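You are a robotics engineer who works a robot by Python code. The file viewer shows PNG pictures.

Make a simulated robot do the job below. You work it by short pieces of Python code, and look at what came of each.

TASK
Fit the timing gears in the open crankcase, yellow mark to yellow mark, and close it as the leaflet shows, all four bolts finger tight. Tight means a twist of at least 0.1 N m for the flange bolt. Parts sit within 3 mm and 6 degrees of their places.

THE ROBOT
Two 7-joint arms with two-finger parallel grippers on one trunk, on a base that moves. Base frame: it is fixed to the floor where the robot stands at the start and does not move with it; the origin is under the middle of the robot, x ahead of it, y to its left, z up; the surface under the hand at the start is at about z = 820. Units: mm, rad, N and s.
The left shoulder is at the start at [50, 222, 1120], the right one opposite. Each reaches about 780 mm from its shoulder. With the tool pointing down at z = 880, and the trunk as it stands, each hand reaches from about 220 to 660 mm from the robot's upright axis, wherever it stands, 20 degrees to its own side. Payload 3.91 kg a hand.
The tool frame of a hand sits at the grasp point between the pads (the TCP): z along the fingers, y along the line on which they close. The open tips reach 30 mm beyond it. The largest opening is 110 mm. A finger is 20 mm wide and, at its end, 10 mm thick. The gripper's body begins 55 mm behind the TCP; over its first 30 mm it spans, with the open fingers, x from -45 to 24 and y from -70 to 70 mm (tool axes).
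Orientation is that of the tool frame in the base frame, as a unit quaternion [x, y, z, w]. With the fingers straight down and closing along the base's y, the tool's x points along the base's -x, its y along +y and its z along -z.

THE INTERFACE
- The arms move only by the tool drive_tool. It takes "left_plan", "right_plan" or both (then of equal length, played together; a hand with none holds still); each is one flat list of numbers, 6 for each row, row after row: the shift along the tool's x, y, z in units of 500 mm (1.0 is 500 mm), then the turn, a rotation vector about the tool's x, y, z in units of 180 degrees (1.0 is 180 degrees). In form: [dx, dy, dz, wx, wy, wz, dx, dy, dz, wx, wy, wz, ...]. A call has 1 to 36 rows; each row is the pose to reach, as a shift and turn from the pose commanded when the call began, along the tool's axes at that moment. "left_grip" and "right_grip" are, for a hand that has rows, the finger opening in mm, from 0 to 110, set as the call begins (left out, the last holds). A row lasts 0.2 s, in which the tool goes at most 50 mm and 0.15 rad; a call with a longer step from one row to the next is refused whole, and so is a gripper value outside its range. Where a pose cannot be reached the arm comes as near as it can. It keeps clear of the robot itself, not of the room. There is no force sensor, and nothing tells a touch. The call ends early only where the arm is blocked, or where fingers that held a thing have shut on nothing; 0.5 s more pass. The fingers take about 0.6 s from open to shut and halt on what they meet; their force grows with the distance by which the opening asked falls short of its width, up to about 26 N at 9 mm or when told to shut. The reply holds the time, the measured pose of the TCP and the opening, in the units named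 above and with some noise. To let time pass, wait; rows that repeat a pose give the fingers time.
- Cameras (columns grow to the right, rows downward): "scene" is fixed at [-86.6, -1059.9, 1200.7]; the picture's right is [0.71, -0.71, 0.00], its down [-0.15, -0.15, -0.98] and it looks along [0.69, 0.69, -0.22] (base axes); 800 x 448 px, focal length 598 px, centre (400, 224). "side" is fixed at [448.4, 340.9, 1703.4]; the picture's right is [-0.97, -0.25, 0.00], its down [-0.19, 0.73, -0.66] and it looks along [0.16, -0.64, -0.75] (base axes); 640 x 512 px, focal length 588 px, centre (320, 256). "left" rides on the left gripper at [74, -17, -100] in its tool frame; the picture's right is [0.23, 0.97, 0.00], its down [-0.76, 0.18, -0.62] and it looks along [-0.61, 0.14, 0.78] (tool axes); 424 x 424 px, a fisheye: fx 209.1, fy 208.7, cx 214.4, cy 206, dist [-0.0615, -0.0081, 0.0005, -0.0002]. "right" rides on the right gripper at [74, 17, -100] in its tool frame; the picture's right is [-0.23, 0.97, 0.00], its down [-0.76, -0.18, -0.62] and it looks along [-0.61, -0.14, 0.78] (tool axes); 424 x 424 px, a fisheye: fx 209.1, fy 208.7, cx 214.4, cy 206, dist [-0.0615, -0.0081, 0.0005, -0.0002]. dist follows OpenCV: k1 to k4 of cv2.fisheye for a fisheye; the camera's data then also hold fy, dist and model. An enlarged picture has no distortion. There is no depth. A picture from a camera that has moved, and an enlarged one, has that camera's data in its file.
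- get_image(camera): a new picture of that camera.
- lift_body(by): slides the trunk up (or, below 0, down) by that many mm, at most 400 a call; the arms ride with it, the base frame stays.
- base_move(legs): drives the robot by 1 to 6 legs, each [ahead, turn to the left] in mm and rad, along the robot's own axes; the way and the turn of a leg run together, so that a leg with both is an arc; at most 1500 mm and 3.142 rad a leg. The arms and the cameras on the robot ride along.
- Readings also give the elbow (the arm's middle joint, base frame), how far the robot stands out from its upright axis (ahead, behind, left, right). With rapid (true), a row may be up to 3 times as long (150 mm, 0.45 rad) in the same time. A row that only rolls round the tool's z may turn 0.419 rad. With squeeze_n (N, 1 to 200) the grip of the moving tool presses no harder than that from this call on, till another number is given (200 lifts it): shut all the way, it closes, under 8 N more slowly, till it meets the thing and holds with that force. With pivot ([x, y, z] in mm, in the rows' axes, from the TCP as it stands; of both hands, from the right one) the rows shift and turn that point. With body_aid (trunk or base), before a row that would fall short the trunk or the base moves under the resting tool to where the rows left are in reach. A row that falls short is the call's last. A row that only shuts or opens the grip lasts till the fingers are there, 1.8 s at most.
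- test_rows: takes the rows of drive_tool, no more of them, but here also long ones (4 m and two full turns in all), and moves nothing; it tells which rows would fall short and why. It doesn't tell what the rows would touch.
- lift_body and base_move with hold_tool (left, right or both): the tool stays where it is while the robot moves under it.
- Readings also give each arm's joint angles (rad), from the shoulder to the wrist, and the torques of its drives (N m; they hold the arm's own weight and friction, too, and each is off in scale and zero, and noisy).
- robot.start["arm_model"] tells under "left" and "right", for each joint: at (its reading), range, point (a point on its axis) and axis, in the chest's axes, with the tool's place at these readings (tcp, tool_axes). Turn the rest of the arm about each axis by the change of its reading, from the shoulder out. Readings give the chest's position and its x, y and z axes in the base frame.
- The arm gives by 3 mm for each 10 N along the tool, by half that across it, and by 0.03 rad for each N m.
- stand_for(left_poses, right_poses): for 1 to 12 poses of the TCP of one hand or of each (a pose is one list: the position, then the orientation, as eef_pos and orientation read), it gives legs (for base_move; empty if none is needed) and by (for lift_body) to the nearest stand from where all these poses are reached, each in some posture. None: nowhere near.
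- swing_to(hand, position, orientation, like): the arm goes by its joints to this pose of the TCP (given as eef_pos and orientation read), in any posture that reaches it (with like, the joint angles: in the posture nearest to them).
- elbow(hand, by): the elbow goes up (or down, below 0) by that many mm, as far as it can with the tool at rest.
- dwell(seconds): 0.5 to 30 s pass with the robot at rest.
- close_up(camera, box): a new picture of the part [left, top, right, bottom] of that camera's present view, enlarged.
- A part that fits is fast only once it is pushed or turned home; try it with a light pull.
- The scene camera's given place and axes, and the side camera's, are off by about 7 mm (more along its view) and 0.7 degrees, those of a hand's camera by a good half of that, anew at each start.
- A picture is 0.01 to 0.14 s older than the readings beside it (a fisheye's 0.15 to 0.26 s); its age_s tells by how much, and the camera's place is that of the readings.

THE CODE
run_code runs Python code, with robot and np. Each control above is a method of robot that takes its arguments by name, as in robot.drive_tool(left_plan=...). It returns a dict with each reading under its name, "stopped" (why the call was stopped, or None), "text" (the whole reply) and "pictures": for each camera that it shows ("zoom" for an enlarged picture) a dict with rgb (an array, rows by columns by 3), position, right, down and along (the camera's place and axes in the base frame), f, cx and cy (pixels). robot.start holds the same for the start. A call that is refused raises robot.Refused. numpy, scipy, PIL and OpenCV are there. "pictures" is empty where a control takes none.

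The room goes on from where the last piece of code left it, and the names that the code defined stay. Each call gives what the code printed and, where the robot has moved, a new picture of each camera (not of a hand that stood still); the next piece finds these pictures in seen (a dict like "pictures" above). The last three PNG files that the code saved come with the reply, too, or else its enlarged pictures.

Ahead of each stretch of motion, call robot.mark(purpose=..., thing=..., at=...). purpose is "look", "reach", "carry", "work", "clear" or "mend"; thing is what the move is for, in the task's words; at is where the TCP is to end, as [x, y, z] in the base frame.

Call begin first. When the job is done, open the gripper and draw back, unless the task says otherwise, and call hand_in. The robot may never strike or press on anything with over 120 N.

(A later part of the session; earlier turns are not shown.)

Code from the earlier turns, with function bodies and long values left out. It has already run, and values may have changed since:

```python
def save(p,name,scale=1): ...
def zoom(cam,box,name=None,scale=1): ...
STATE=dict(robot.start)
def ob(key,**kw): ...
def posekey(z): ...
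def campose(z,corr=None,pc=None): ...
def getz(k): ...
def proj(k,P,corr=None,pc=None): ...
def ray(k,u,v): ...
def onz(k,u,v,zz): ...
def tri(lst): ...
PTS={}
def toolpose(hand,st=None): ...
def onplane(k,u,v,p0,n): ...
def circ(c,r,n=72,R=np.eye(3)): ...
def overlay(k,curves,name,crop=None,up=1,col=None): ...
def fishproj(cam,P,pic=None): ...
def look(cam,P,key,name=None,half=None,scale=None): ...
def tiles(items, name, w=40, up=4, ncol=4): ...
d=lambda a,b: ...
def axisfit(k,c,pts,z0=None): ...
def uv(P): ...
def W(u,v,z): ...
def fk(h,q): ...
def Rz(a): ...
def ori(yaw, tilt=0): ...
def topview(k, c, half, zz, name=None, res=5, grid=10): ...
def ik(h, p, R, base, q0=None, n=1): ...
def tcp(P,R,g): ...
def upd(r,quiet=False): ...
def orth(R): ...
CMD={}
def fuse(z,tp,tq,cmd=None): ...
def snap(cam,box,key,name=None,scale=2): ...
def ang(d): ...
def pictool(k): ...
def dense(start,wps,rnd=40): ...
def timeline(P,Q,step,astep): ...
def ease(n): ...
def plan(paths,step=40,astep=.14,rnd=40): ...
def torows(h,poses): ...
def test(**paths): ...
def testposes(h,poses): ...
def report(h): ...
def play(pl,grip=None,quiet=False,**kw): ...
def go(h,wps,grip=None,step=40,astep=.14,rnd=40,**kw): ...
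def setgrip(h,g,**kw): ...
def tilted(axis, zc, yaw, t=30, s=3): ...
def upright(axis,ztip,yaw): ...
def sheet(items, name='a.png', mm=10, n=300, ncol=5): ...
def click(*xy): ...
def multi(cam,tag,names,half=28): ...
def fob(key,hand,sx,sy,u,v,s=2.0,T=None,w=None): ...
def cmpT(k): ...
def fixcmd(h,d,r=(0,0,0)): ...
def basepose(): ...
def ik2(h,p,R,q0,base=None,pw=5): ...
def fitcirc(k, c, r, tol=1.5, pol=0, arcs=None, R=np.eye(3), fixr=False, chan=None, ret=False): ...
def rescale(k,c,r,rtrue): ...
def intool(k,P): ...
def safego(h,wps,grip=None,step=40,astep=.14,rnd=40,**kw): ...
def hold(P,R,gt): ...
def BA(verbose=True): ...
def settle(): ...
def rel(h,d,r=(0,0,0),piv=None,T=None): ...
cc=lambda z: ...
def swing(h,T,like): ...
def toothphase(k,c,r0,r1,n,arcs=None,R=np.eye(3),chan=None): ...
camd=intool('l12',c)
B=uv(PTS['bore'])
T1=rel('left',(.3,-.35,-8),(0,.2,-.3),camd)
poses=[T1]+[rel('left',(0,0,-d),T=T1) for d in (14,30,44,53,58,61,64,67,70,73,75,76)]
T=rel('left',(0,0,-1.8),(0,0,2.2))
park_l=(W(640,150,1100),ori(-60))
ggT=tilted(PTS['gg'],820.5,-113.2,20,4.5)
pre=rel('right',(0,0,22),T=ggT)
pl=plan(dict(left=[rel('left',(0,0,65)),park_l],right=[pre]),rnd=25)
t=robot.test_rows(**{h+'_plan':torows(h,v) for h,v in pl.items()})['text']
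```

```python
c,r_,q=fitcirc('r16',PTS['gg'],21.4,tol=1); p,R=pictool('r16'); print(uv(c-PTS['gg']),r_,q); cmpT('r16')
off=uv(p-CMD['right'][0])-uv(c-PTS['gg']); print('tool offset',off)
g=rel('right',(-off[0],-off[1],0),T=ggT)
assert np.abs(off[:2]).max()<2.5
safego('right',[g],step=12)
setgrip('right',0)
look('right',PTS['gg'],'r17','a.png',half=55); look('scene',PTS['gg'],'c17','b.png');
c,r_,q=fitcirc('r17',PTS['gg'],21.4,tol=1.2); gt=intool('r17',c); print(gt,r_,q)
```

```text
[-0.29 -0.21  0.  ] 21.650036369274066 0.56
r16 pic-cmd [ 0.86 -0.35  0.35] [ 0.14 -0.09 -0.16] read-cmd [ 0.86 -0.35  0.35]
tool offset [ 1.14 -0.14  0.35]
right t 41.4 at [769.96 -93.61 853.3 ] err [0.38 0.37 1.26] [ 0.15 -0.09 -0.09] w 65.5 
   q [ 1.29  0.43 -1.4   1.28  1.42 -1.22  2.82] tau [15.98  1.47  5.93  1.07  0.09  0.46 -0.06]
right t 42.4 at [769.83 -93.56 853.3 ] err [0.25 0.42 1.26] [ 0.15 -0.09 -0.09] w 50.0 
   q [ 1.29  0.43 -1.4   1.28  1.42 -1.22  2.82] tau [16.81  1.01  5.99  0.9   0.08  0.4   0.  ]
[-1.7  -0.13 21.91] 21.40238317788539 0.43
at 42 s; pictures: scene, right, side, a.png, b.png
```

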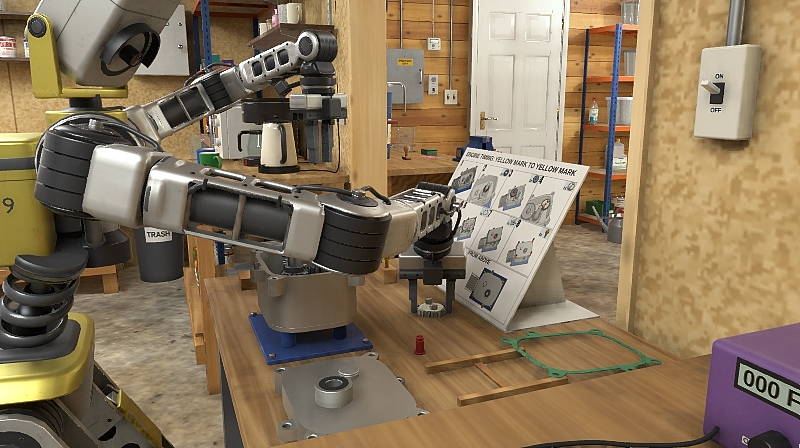

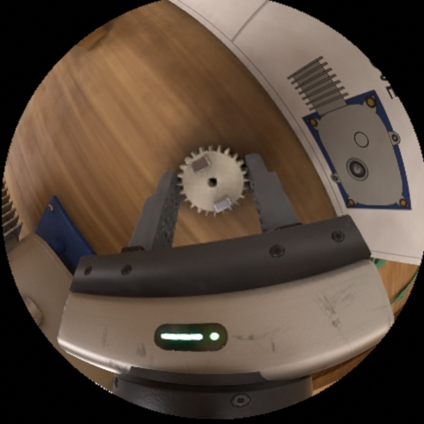

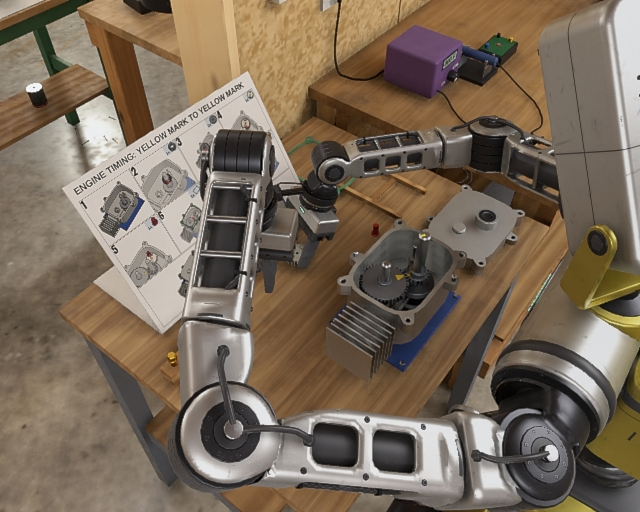

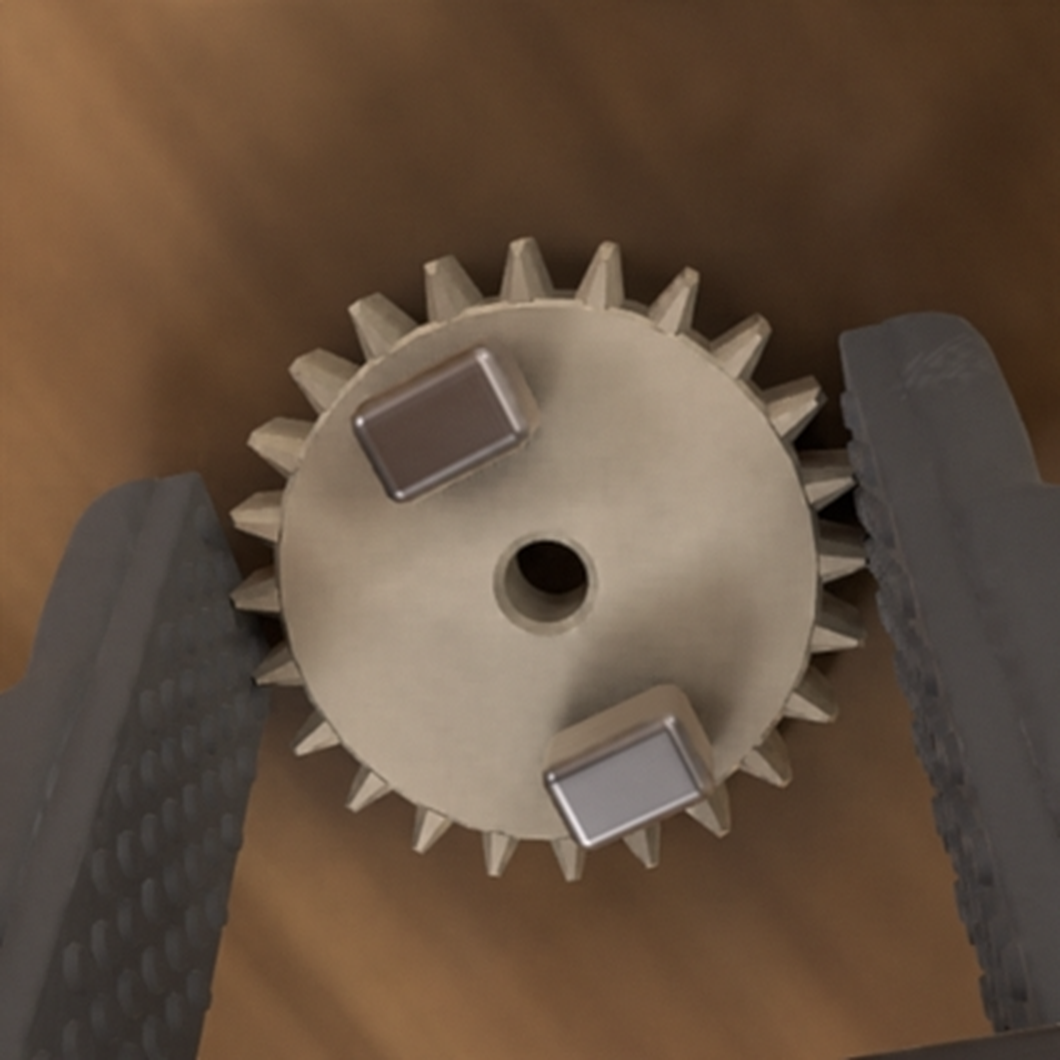

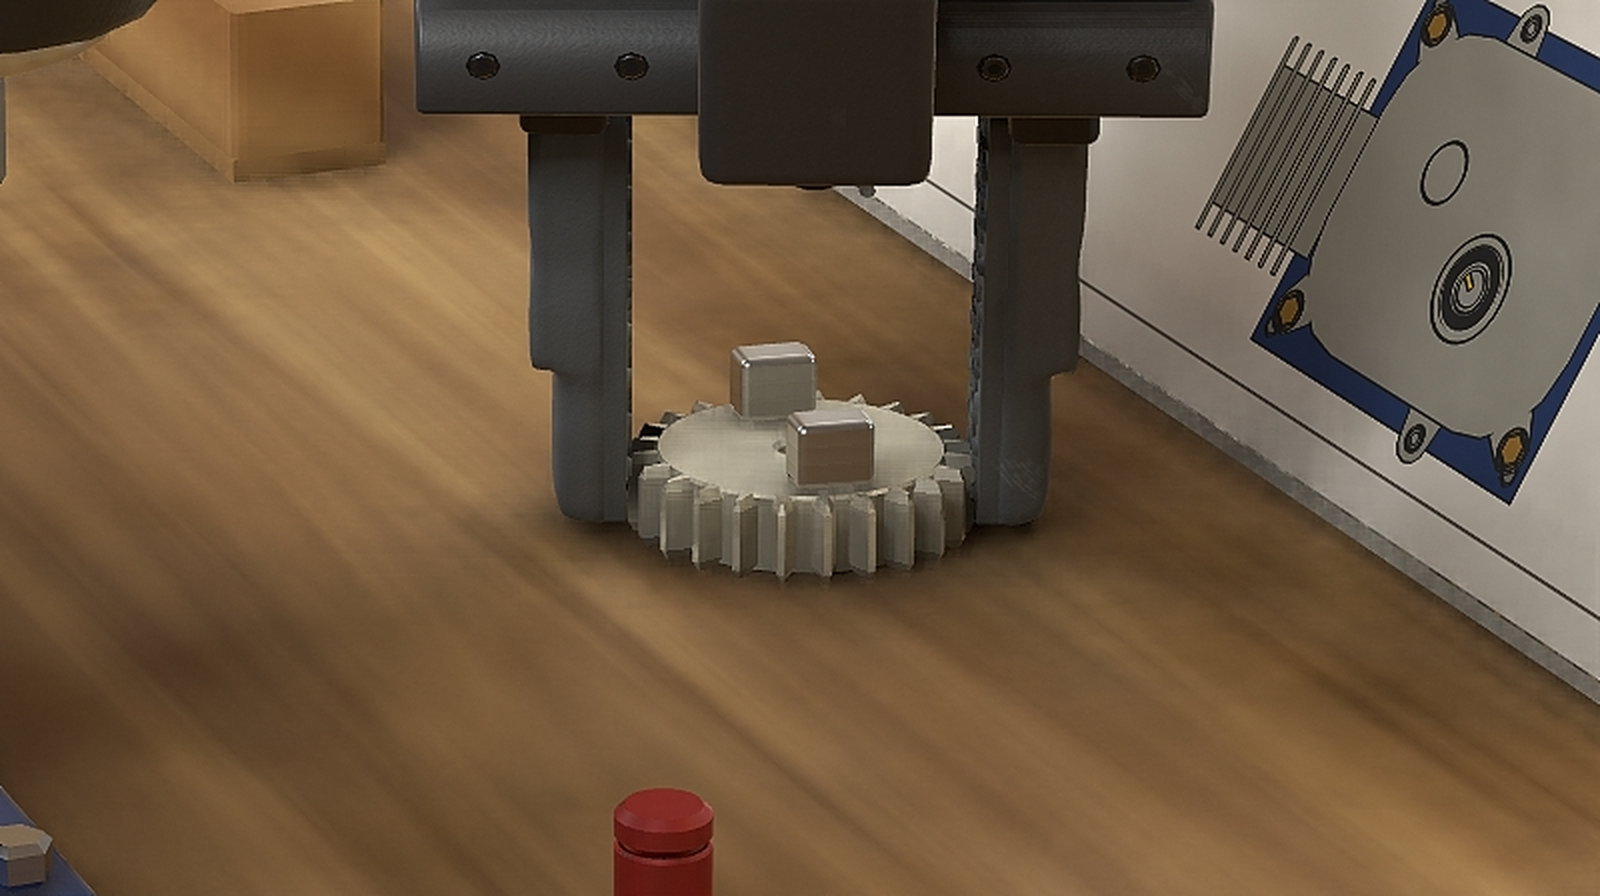

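```python
fixcmd('right',(.6,0,.3))
over=hold(PTS['gov']+[0,0,17],ori(-66.9,20),gt)
robot.mark(purpose='carry',thing='governor gear',at=(over[0]-[0,0,36]).tolist())
safego('right',[rel('right',(0,0,70)),hold(W(680,-145,990),ori(-88,20),gt),hold(W(560,-150,990),ori(-67,20),gt),over],step=36,rnd=22)
settle()
look('right',PTS['gov']+[0,0,17],'r18','b.png',half=55); look('scene',PTS['gov']+[0,0,10],'c18','c.png')
PTS['camin']=PTS['bore']*[1,1,0]+[0,0,977.5]
it=multi('right','r18',['HC','HD','D1','D2','crank','camin','b1','b4'])+multi('side','s18',['camin'])+multi('scene','c18',['camin']); sheet(it,ncol=5)
```

```text
right t 45.3 at [ 556.23 -153.8   988.7 ] err [-0.51 -0.06  1.34] [ 0.07 -0.05  0.09] w 50.0 
   q [ 1.4   0.87 -1.2   2.13  1.83 -1.56  2.46] tau [11.1   1.32  5.36 -0.38  0.1   0.54  0.07]
at 46 s; pictures: scene, right, side, b.png, c.png, a.png
```

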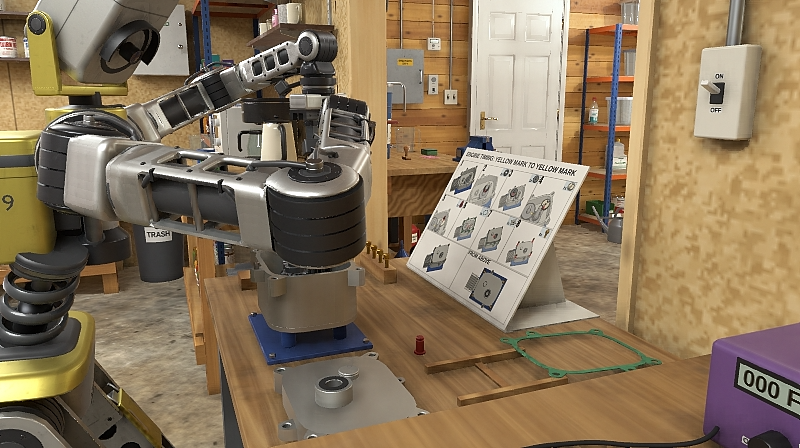

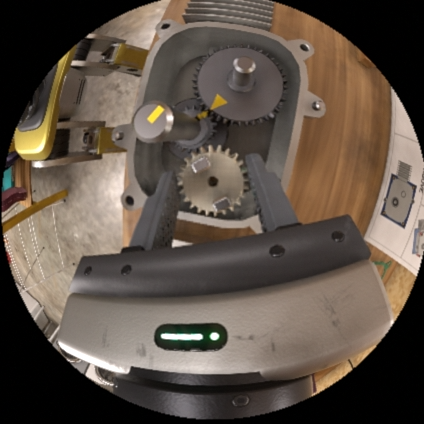

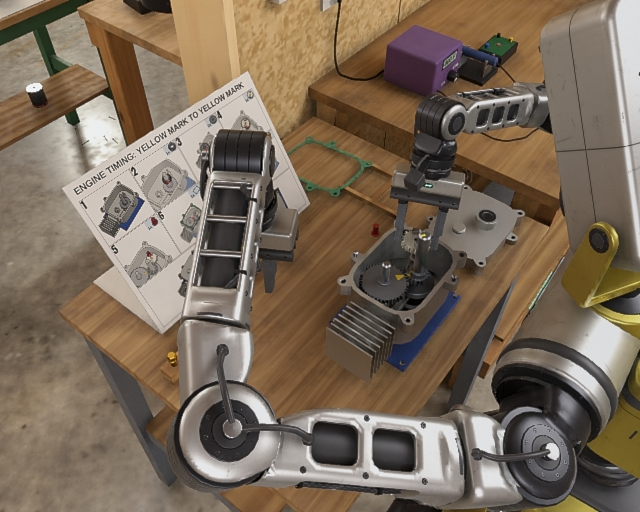

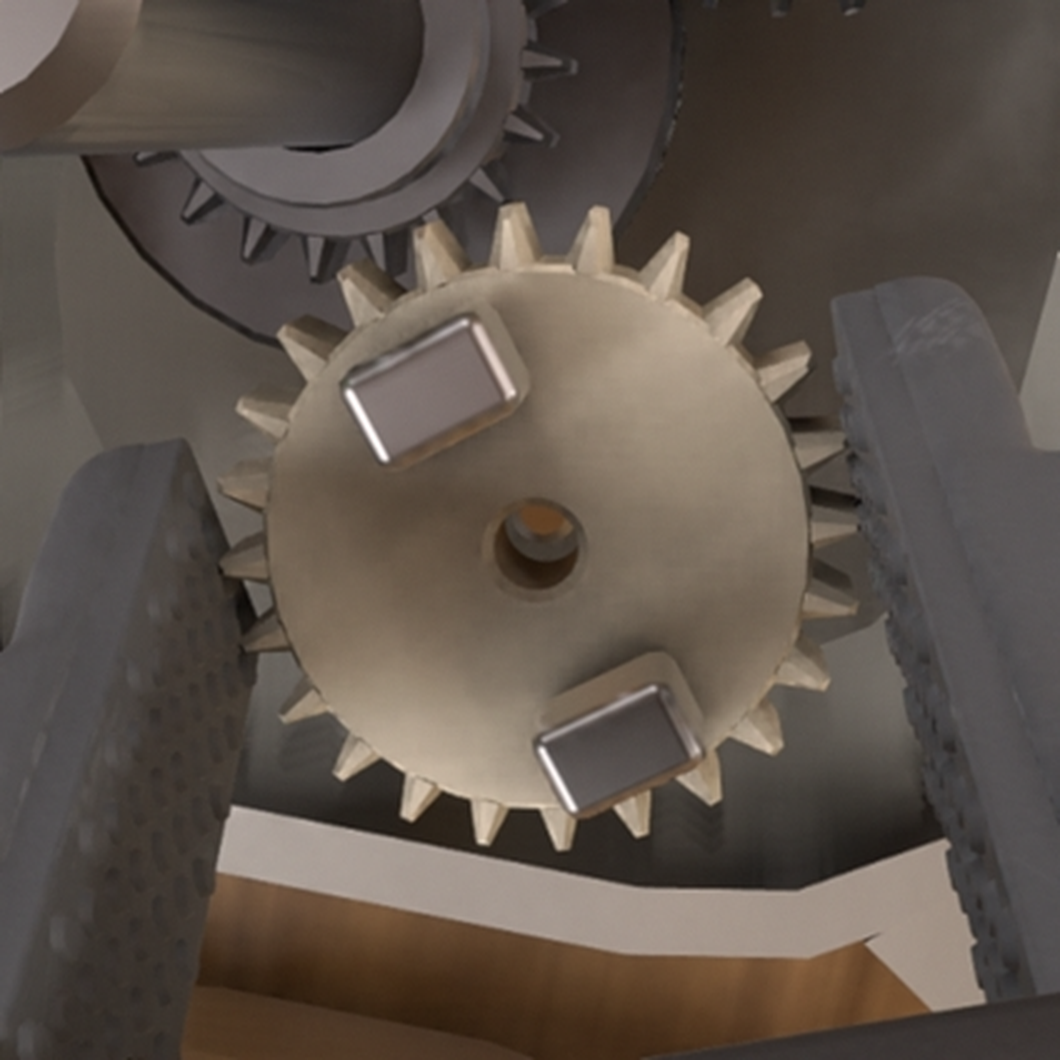

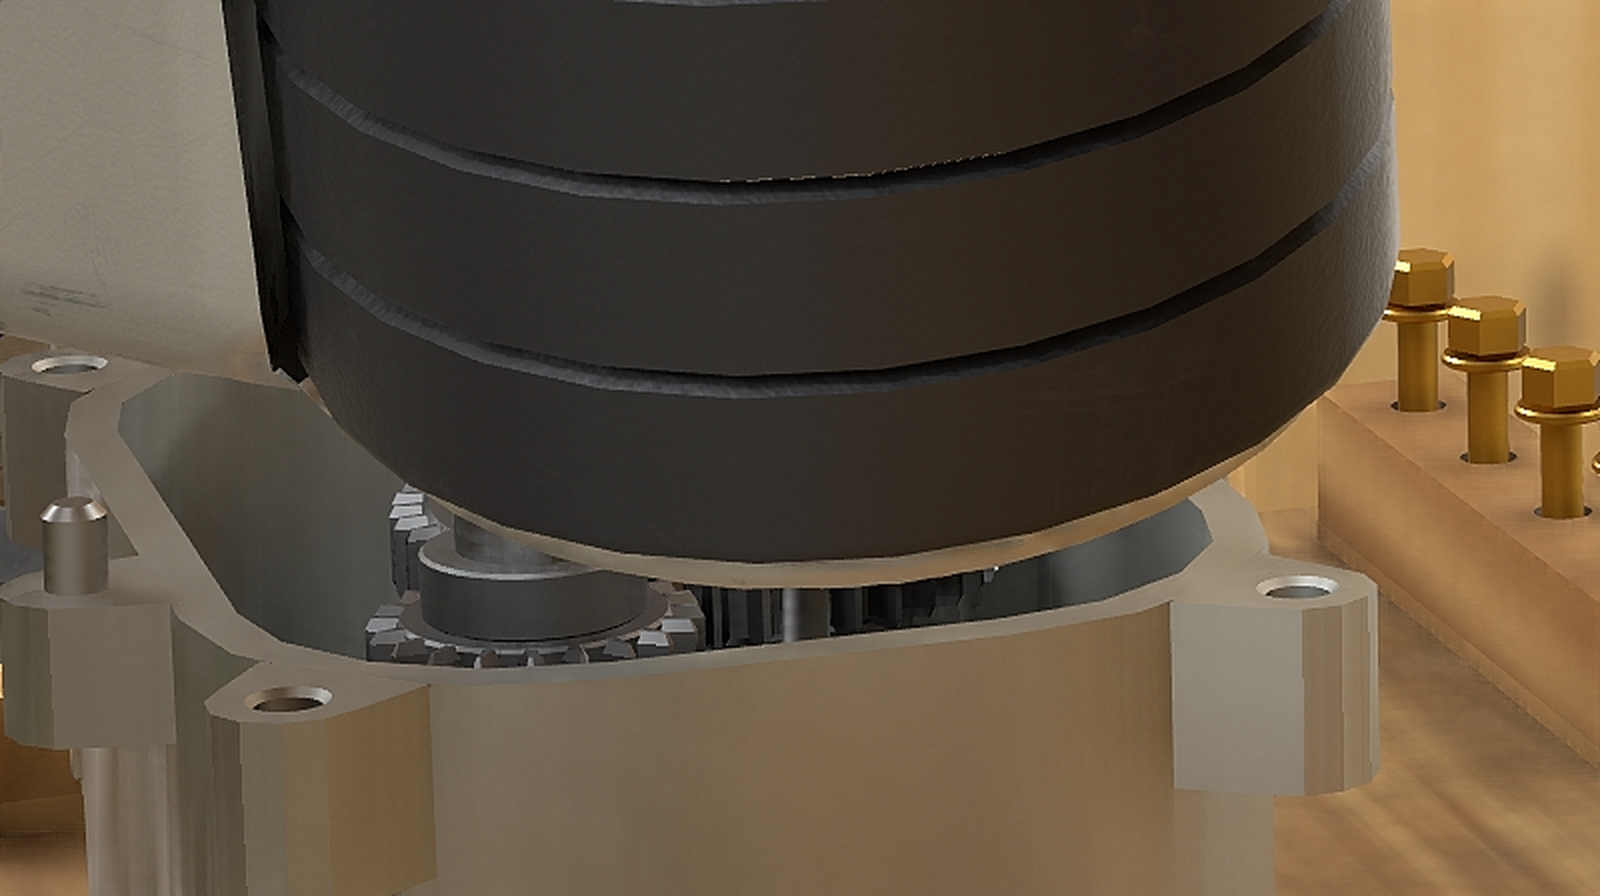

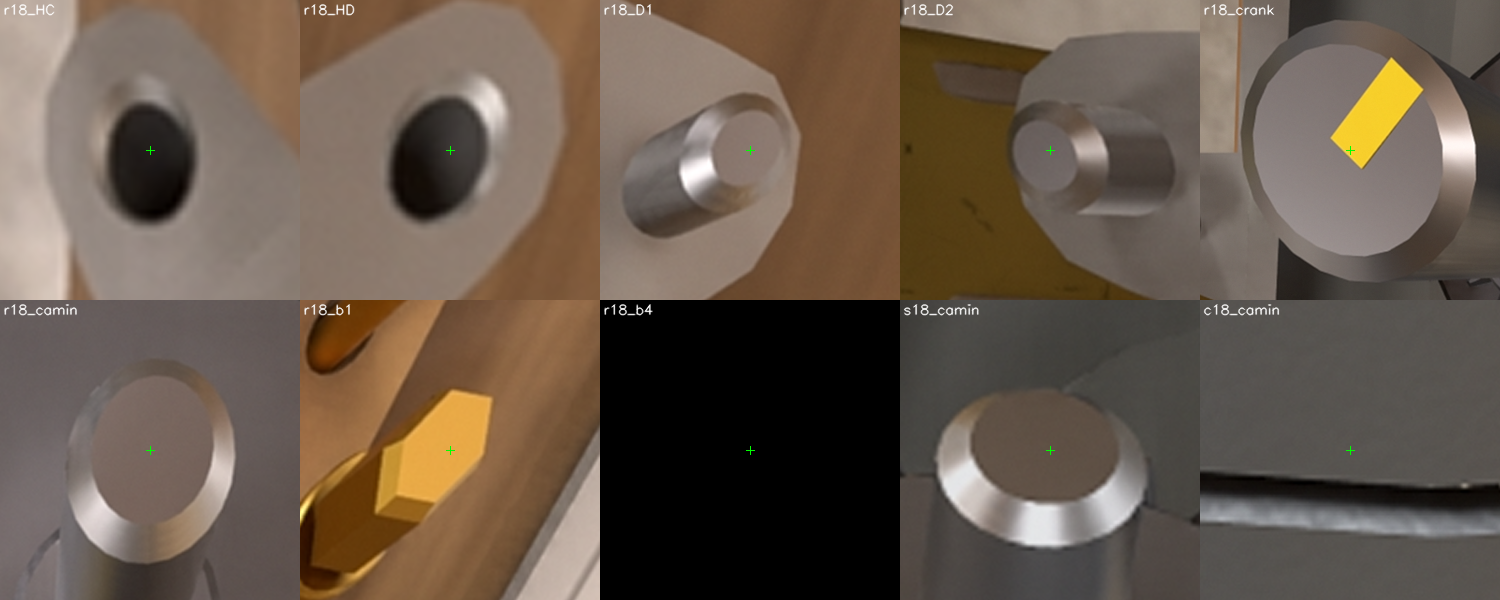

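```python
click((146,148),(449,148),(746,148),(1045,155),(1346,152),(152,450),(446,447),(1044,446))
ob('r18',gov=(545,512,2))
BA(['crank','gov','bore','camin']); cmpT('r18')
p,R=pictool('r18'); g0=p+R@gt
print('hole',uv(onz('r18',535,547,g0[2])-PTS['gov']),uv(g0-PTS['gov']),'pin',uv(onz('r18',545,512,PTS['gov'][2])-PTS['gov']))
c,r_,q=fitcirc('r18',g0,21.4,tol=.8); print(uv(c-PTS['gov']),r_,q)
for a,b in [((509,215),(562,849)),((596,220),(483,845)),((286,337),(772,753)),((804,364),(282,720))]:
    t1=uv(onz('r18',*a,g0[2]-1.5)); t2=uv(onz('r18',*b,g0[2]-1.5)); print('gap',(ang(t1-t2)+7.5-121)%15+121)
for a in [(186,217),(250,262),(316,281),(570,66),(549,143)]:
    print('crank tooth',(ang(uv(onz('r18',*a,929)-PTS['crank']))+60)%18-60)
```

```text
scene [ 2.98  6.46 -0.04] [0.6  0.29 0.21]
side [2.34 3.04 2.29] [-0.16  0.39 -0.12]
left [1.85 0.95 1.66] [-0.17  0.51  0.08]
right [ 1.01  1.37 -0.22] [0.18 0.38 0.08]
{'bore': [559.45, -63.11, 883.94], 'camin': [559.91, -63.07, 977.63], 'crank': [526.3, -113.65, 1024.49], 'gov': [554.34, -148.42, 949.19]}
cost 102.0 218 FP [ 9.8   0.85 29.99]
r18 pic-cmd [ 0.23  0.01 -1.4 ] [ 0.13 -0.01  0.13] read-cmd [ 0.09 -0.11 -1.21]
hole [ 0.37  0.33 15.61] [ 0.2   0.1  15.61] pin [ 0.09 -0.04  0.  ]
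[ 0.48  0.16 15.61] 21.590154225262708 0.42
gap 128.02611834989136
gap 128.22195150608866
gap 127.91215545087107
gap 128.61753324705882
crank tooth -48.55174241577234
crank tooth -47.53346214526158
crank tooth -48.53567338492773
crank tooth -50.517168139538796
crank tooth -50.396153959538736
at 46 s; pictures: none, as the robot has not moved
```

```python
T1=rel('right',(-.3,-.25,-2),(0,0,-.6),gt)
poses=[T1]+[rel('right',(0,0,-d),T=T1) for d in (2.5,5,9,14,19,22,25,28,31,33.5,35)]
t=robot.test_rows(right_plan=torows('right',poses))['text']; assert 'every row' in t,t
play({'right':poses})
look('right',PTS['gov']+[0,0,-19],'r19','a.png',half=70); look('side',PTS['gov']+[0,0,-15],'s19','b.png'); print(uv(STATE['right_elbow']))
```

```text
right t 48.4 at [ 556.23 -152.81  953.  ] err [-0.15  1.2   2.64] [ 0.2  -0.18  0.25] w 50.0 
   q [ 1.32  0.89 -1.24  2.15  1.74 -1.5   2.44] tau [ 8.31  2.35  3.47 -0.16 -0.23  0.27 -0.14]
[ 472.19 -473.87 1074.9 ]
at 48 s; pictures: scene, right, side, a.png, b.png
```

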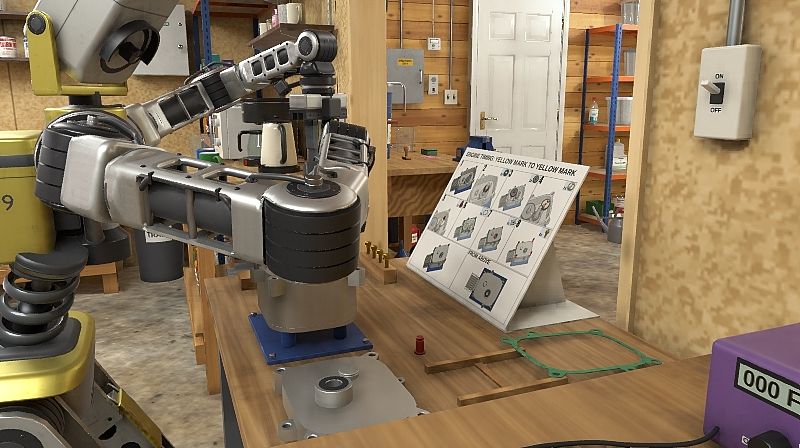

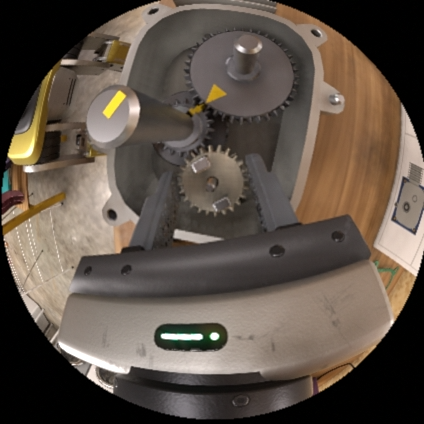

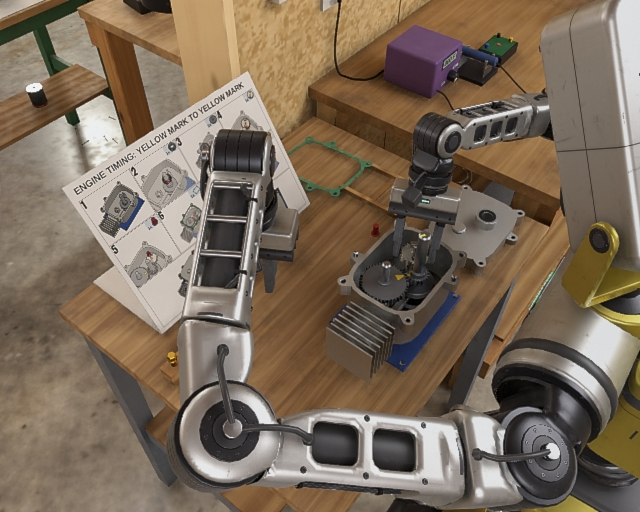

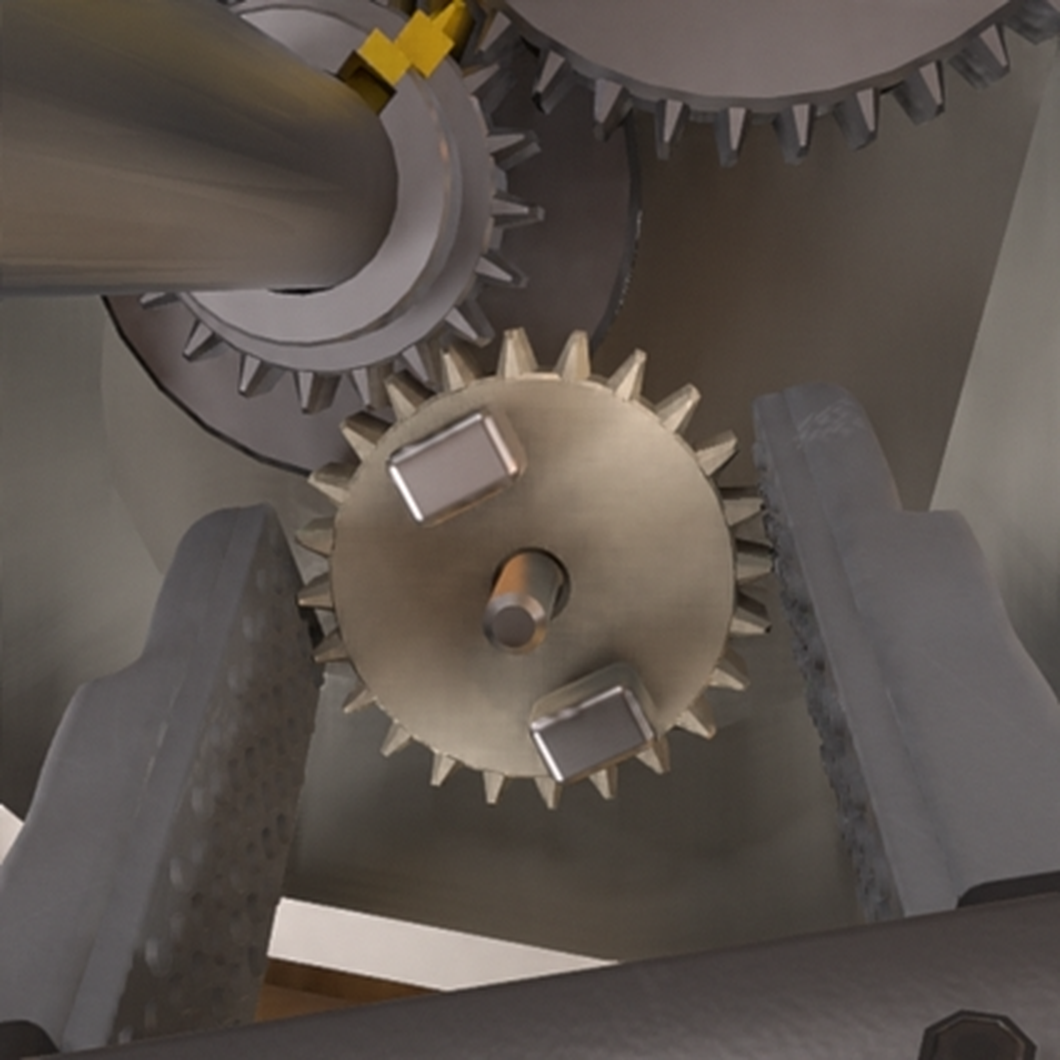

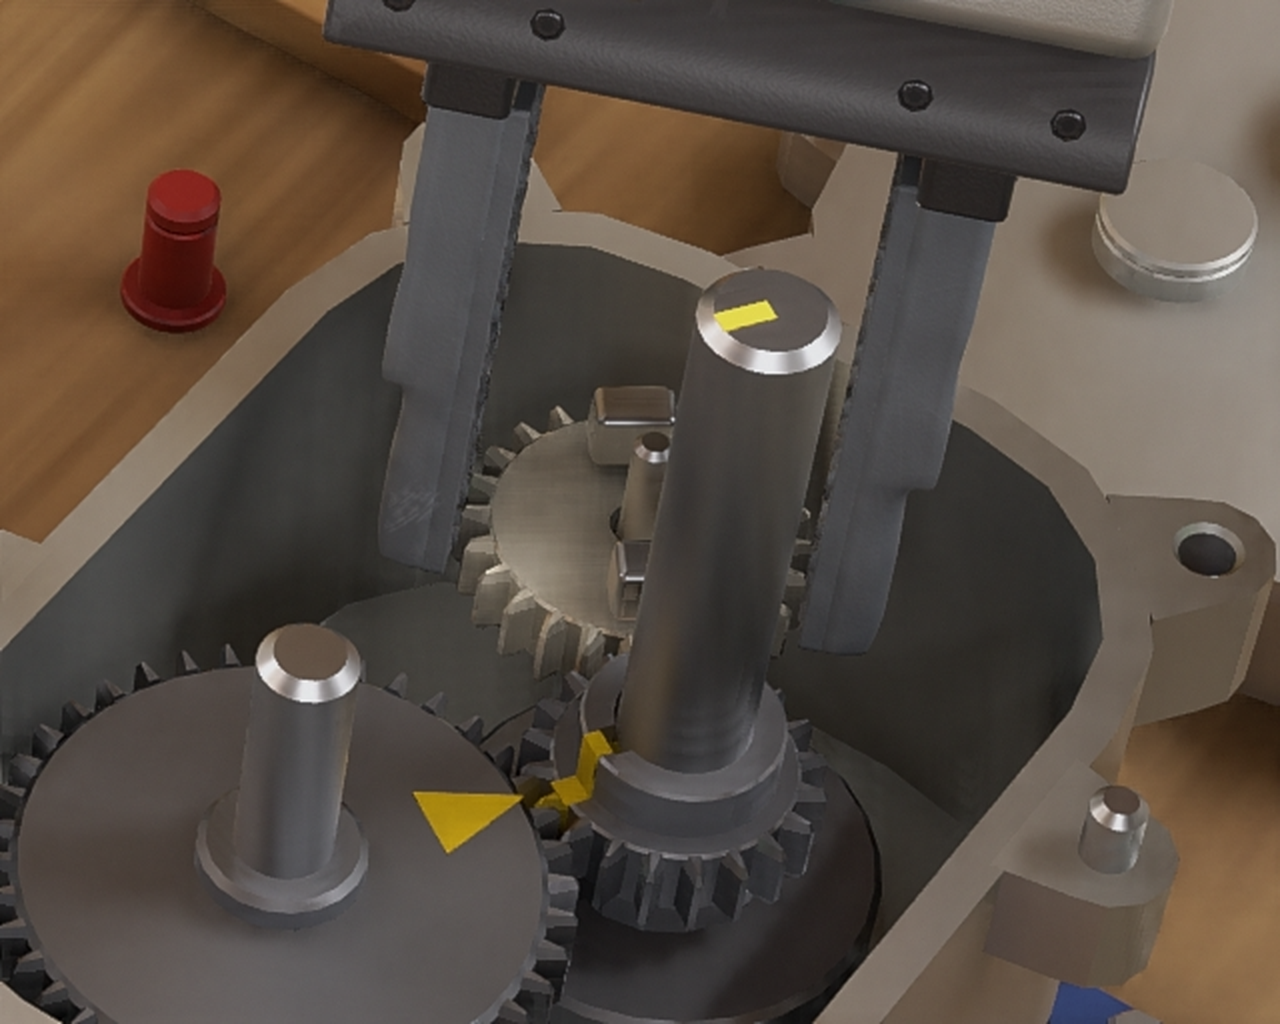

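```python
redT=tilted(PTS['red'],832.5,-66.9,20,5); pre=rel('right',(0,0,25),T=redT)
robot.mark(purpose='clear',thing='governor gear',at=rel('right',(0,0,65))[0].tolist())
play({'right':[rel('right',(0,0,1.8))]},{'right':57},quiet=True)
robot.mark(purpose='reach',thing='red governor sleeve',at=redT[0].tolist())
safego('right',[rel('right',(0,0,68)),rel('right',(-15,10,150),T=redT),rel('right',(0,0,100),T=redT)],step=36,rnd=22,quiet=True)
safego('right',[pre],grip=28,step=30); settle(); print(uv(STATE['right_elbow']))
look('right',PTS['red'],'r20','a.png',half=45); look('side',PTS['gov']+[0,0,-15],'s20')
gc=lambda z:np.r_[PTS['gov'][:2],z]
overlay('s20',[circ(gc(930.3),21.4)],'b.png',crop=(400,340,900,940),up=1.6)
c,r_,q=fitcirc('r20',PTS['red'],5.1,tol=1.2); print(uv(c-PTS['red']),r_,q); cmpT('r20')
```

```text
right t 52.7 at [ 688.68 -241.56  888.8 ] err [ 0.16  0.83 -0.24] [0.27 0.09 0.27] w 28.1 
   q [ 1.24  0.85 -1.25  1.54  1.69 -1.53  1.84] tau [13.86  3.41  6.08  0.56  0.24  0.23 -0.07]
[ 476.66 -466.88 1056.  ]
[0.26 0.41 0.  ] 5.472163583234051 0.53
r20 pic-cmd [ 0.38 -0.29 -0.52] [ 0.22 -0.02  0.18] read-cmd [ 0.38 -0.29 -0.52]
at 53 s; pictures: scene, right, side, a.png, b.png
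```

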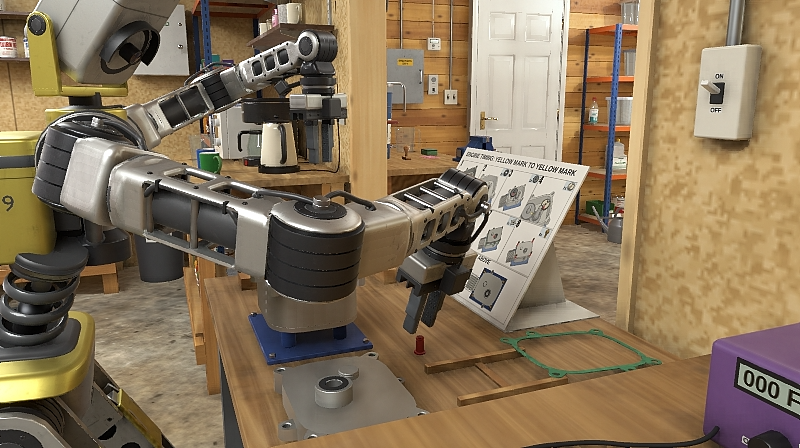

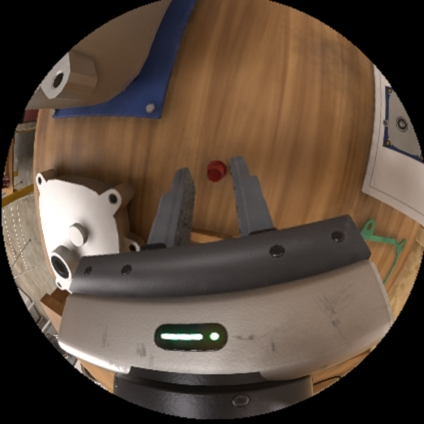

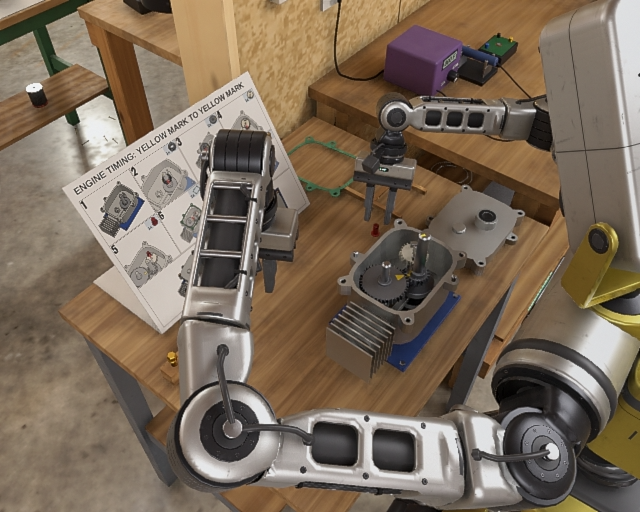

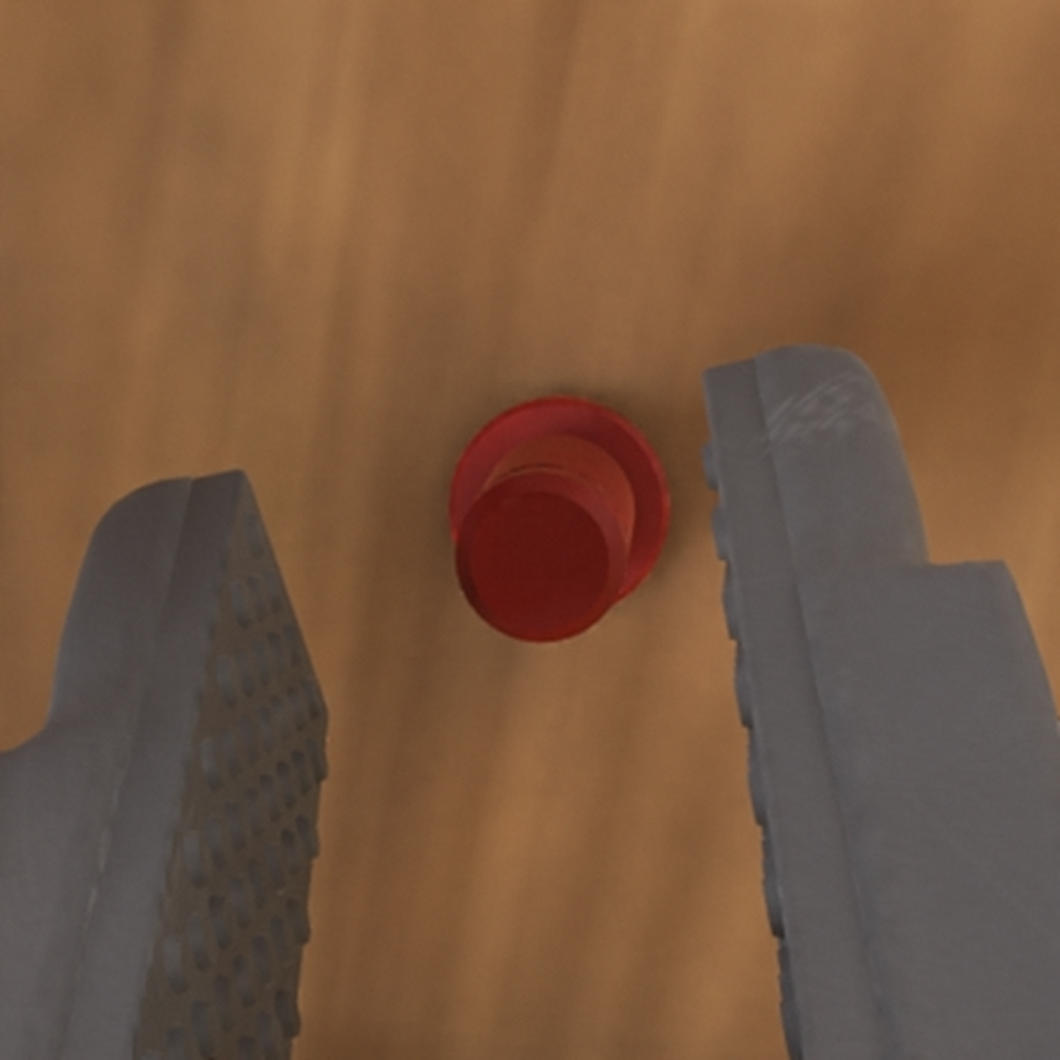

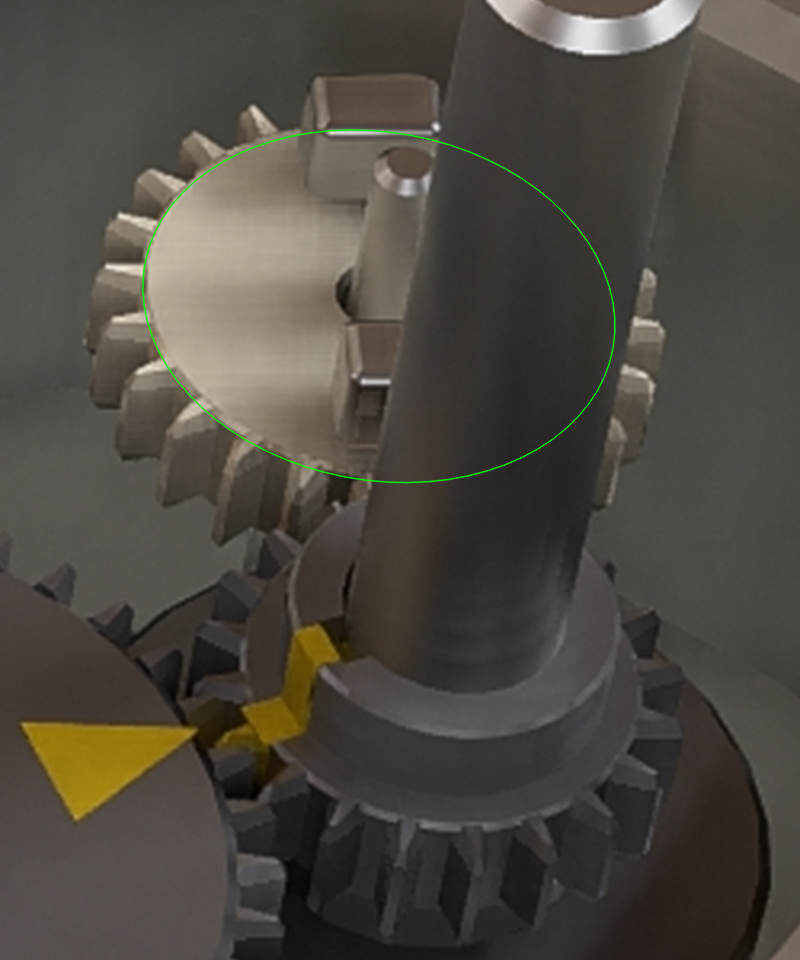

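```python
c=onz('r20',538,560,PTS['red'][2]); p,R=pictool('r20'); off=uv(p-CMD['right'][0])-uv(c-PTS['red']); print(off)
g=rel('right',(-off[0],-off[1],0),T=redT)
safego('right',[g],step=14); setgrip('right',0)
look('right',PTS['red'],'r21','a.png',half=36); look('scene',PTS['red'],'c21','b.png');
```

```text
[-0.05 -1.24 -0.52]
right t 54.0 at [ 687.72 -240.89  862.8 ] err [-0.84  0.26 -1.24] [0.27 0.09 0.27] w 28.1 
   q [ 1.19  0.84 -1.26  1.52  1.66 -1.49  1.82] tau [13.29  2.43  5.85  0.68  0.21  0.21 -0.11]
right t 54.5 at [ 687.64 -240.7   862.4 ] err [-0.92  0.45 -1.64] [0.27 0.09 0.27] w 11.6 
   q [ 1.19  0.84 -1.26  1.52  1.66 -1.49  1.82] tau [14.52  3.48  6.23  0.54  0.28  0.08 -0.02]
at 55 s; pictures: scene, right, side, a.png, b.png
```

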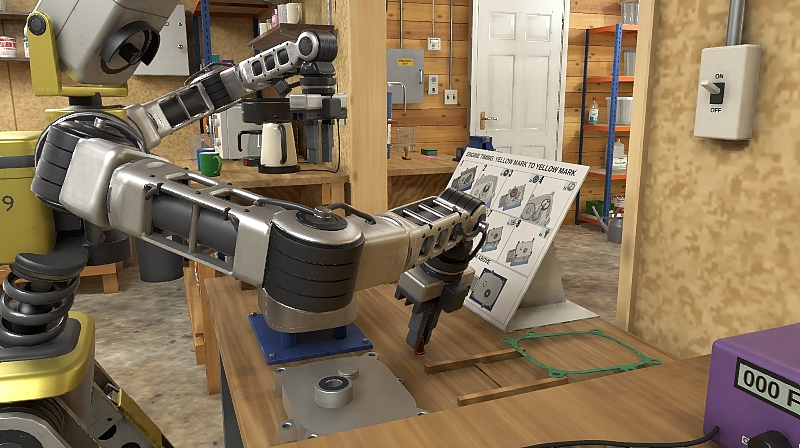

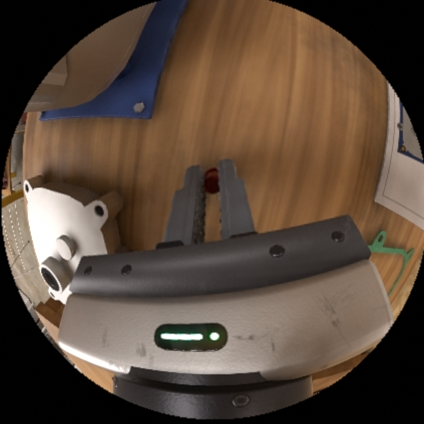

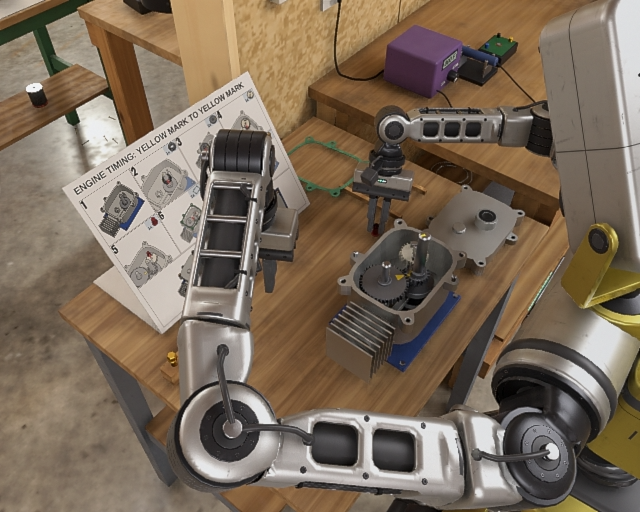

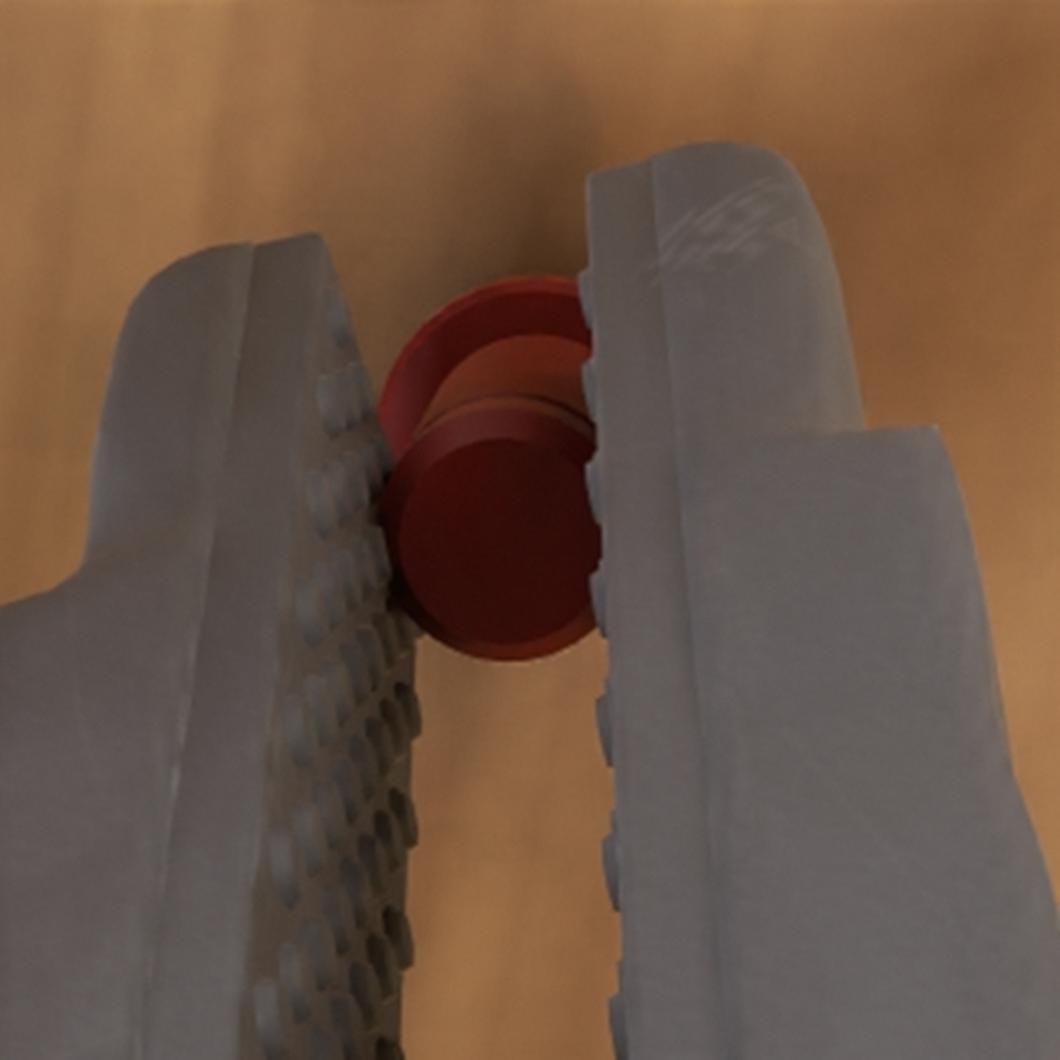

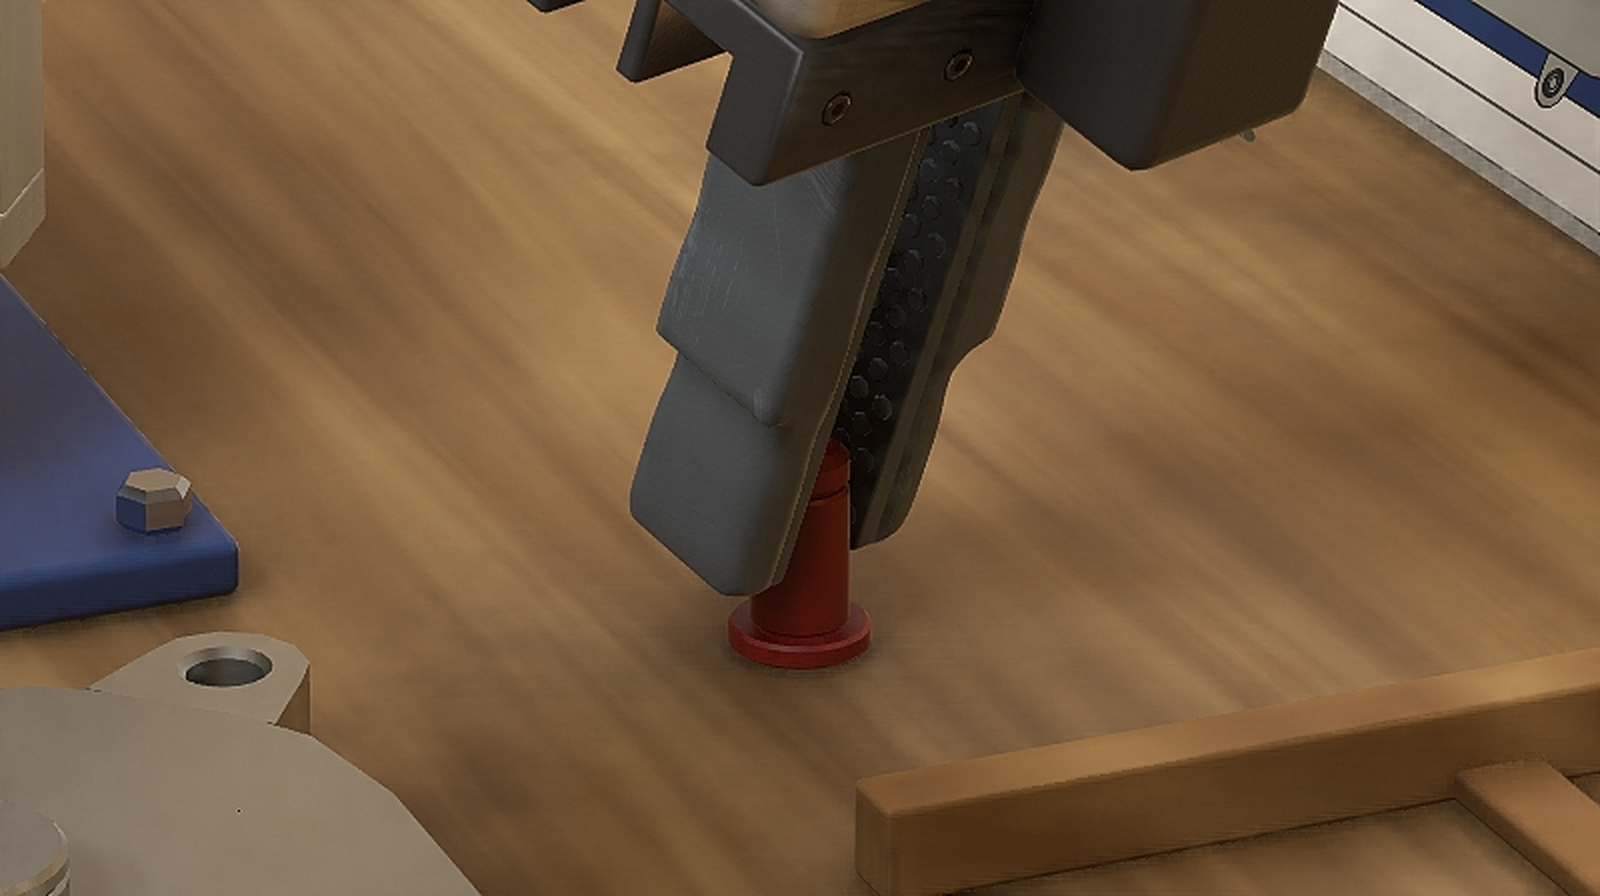

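```python
c=onz('r21',501,541,PTS['red'][2]); gt=intool('r21',c-[0,0,26]); print(gt)
cf,r_,q=fitcirc('r21',c-[0,0,23],6.2,tol=.8,arcs=[(75,160)],fixr=True); print(uv(cf-c),q)
over=hold(PTS['gov']+[0,0,5],ori(-66.9,20),gt)
robot.mark(purpose='carry',thing='red governor sleeve',at=(over[0]-[0,0,24]).tolist())
safego('right',[rel('right',(-5,4,150)),rel('right',(5,-4,24),T=over),over],step=36,rnd=22); settle()
look('right',PTS['gov']+[0,0,20],'r22','b.png',half=45); look('side',PTS['gov'],'s22','c.png')
it=multi('right','r22',['HC','HD','D1','D2','crank','camin','HA','HB']); sheet(it,ncol=4)
```

```text
[-10.26  -0.18  41.16]
[  0.11  -0.11 -23.  ] 0.97
right t 57.1 at [ 555.27 -152.36  995.3 ] err [-0.97  0.07 -1.08] [0.27 0.09 0.27] w 11.6 
   q [ 1.4   0.87 -1.17  2.13  1.84 -1.58  2.47] tau [11.15  2.14  5.3  -0.25  0.15  0.32 -0.08]
at 58 s; pictures: scene, right, side, b.png, c.png, a.png
```

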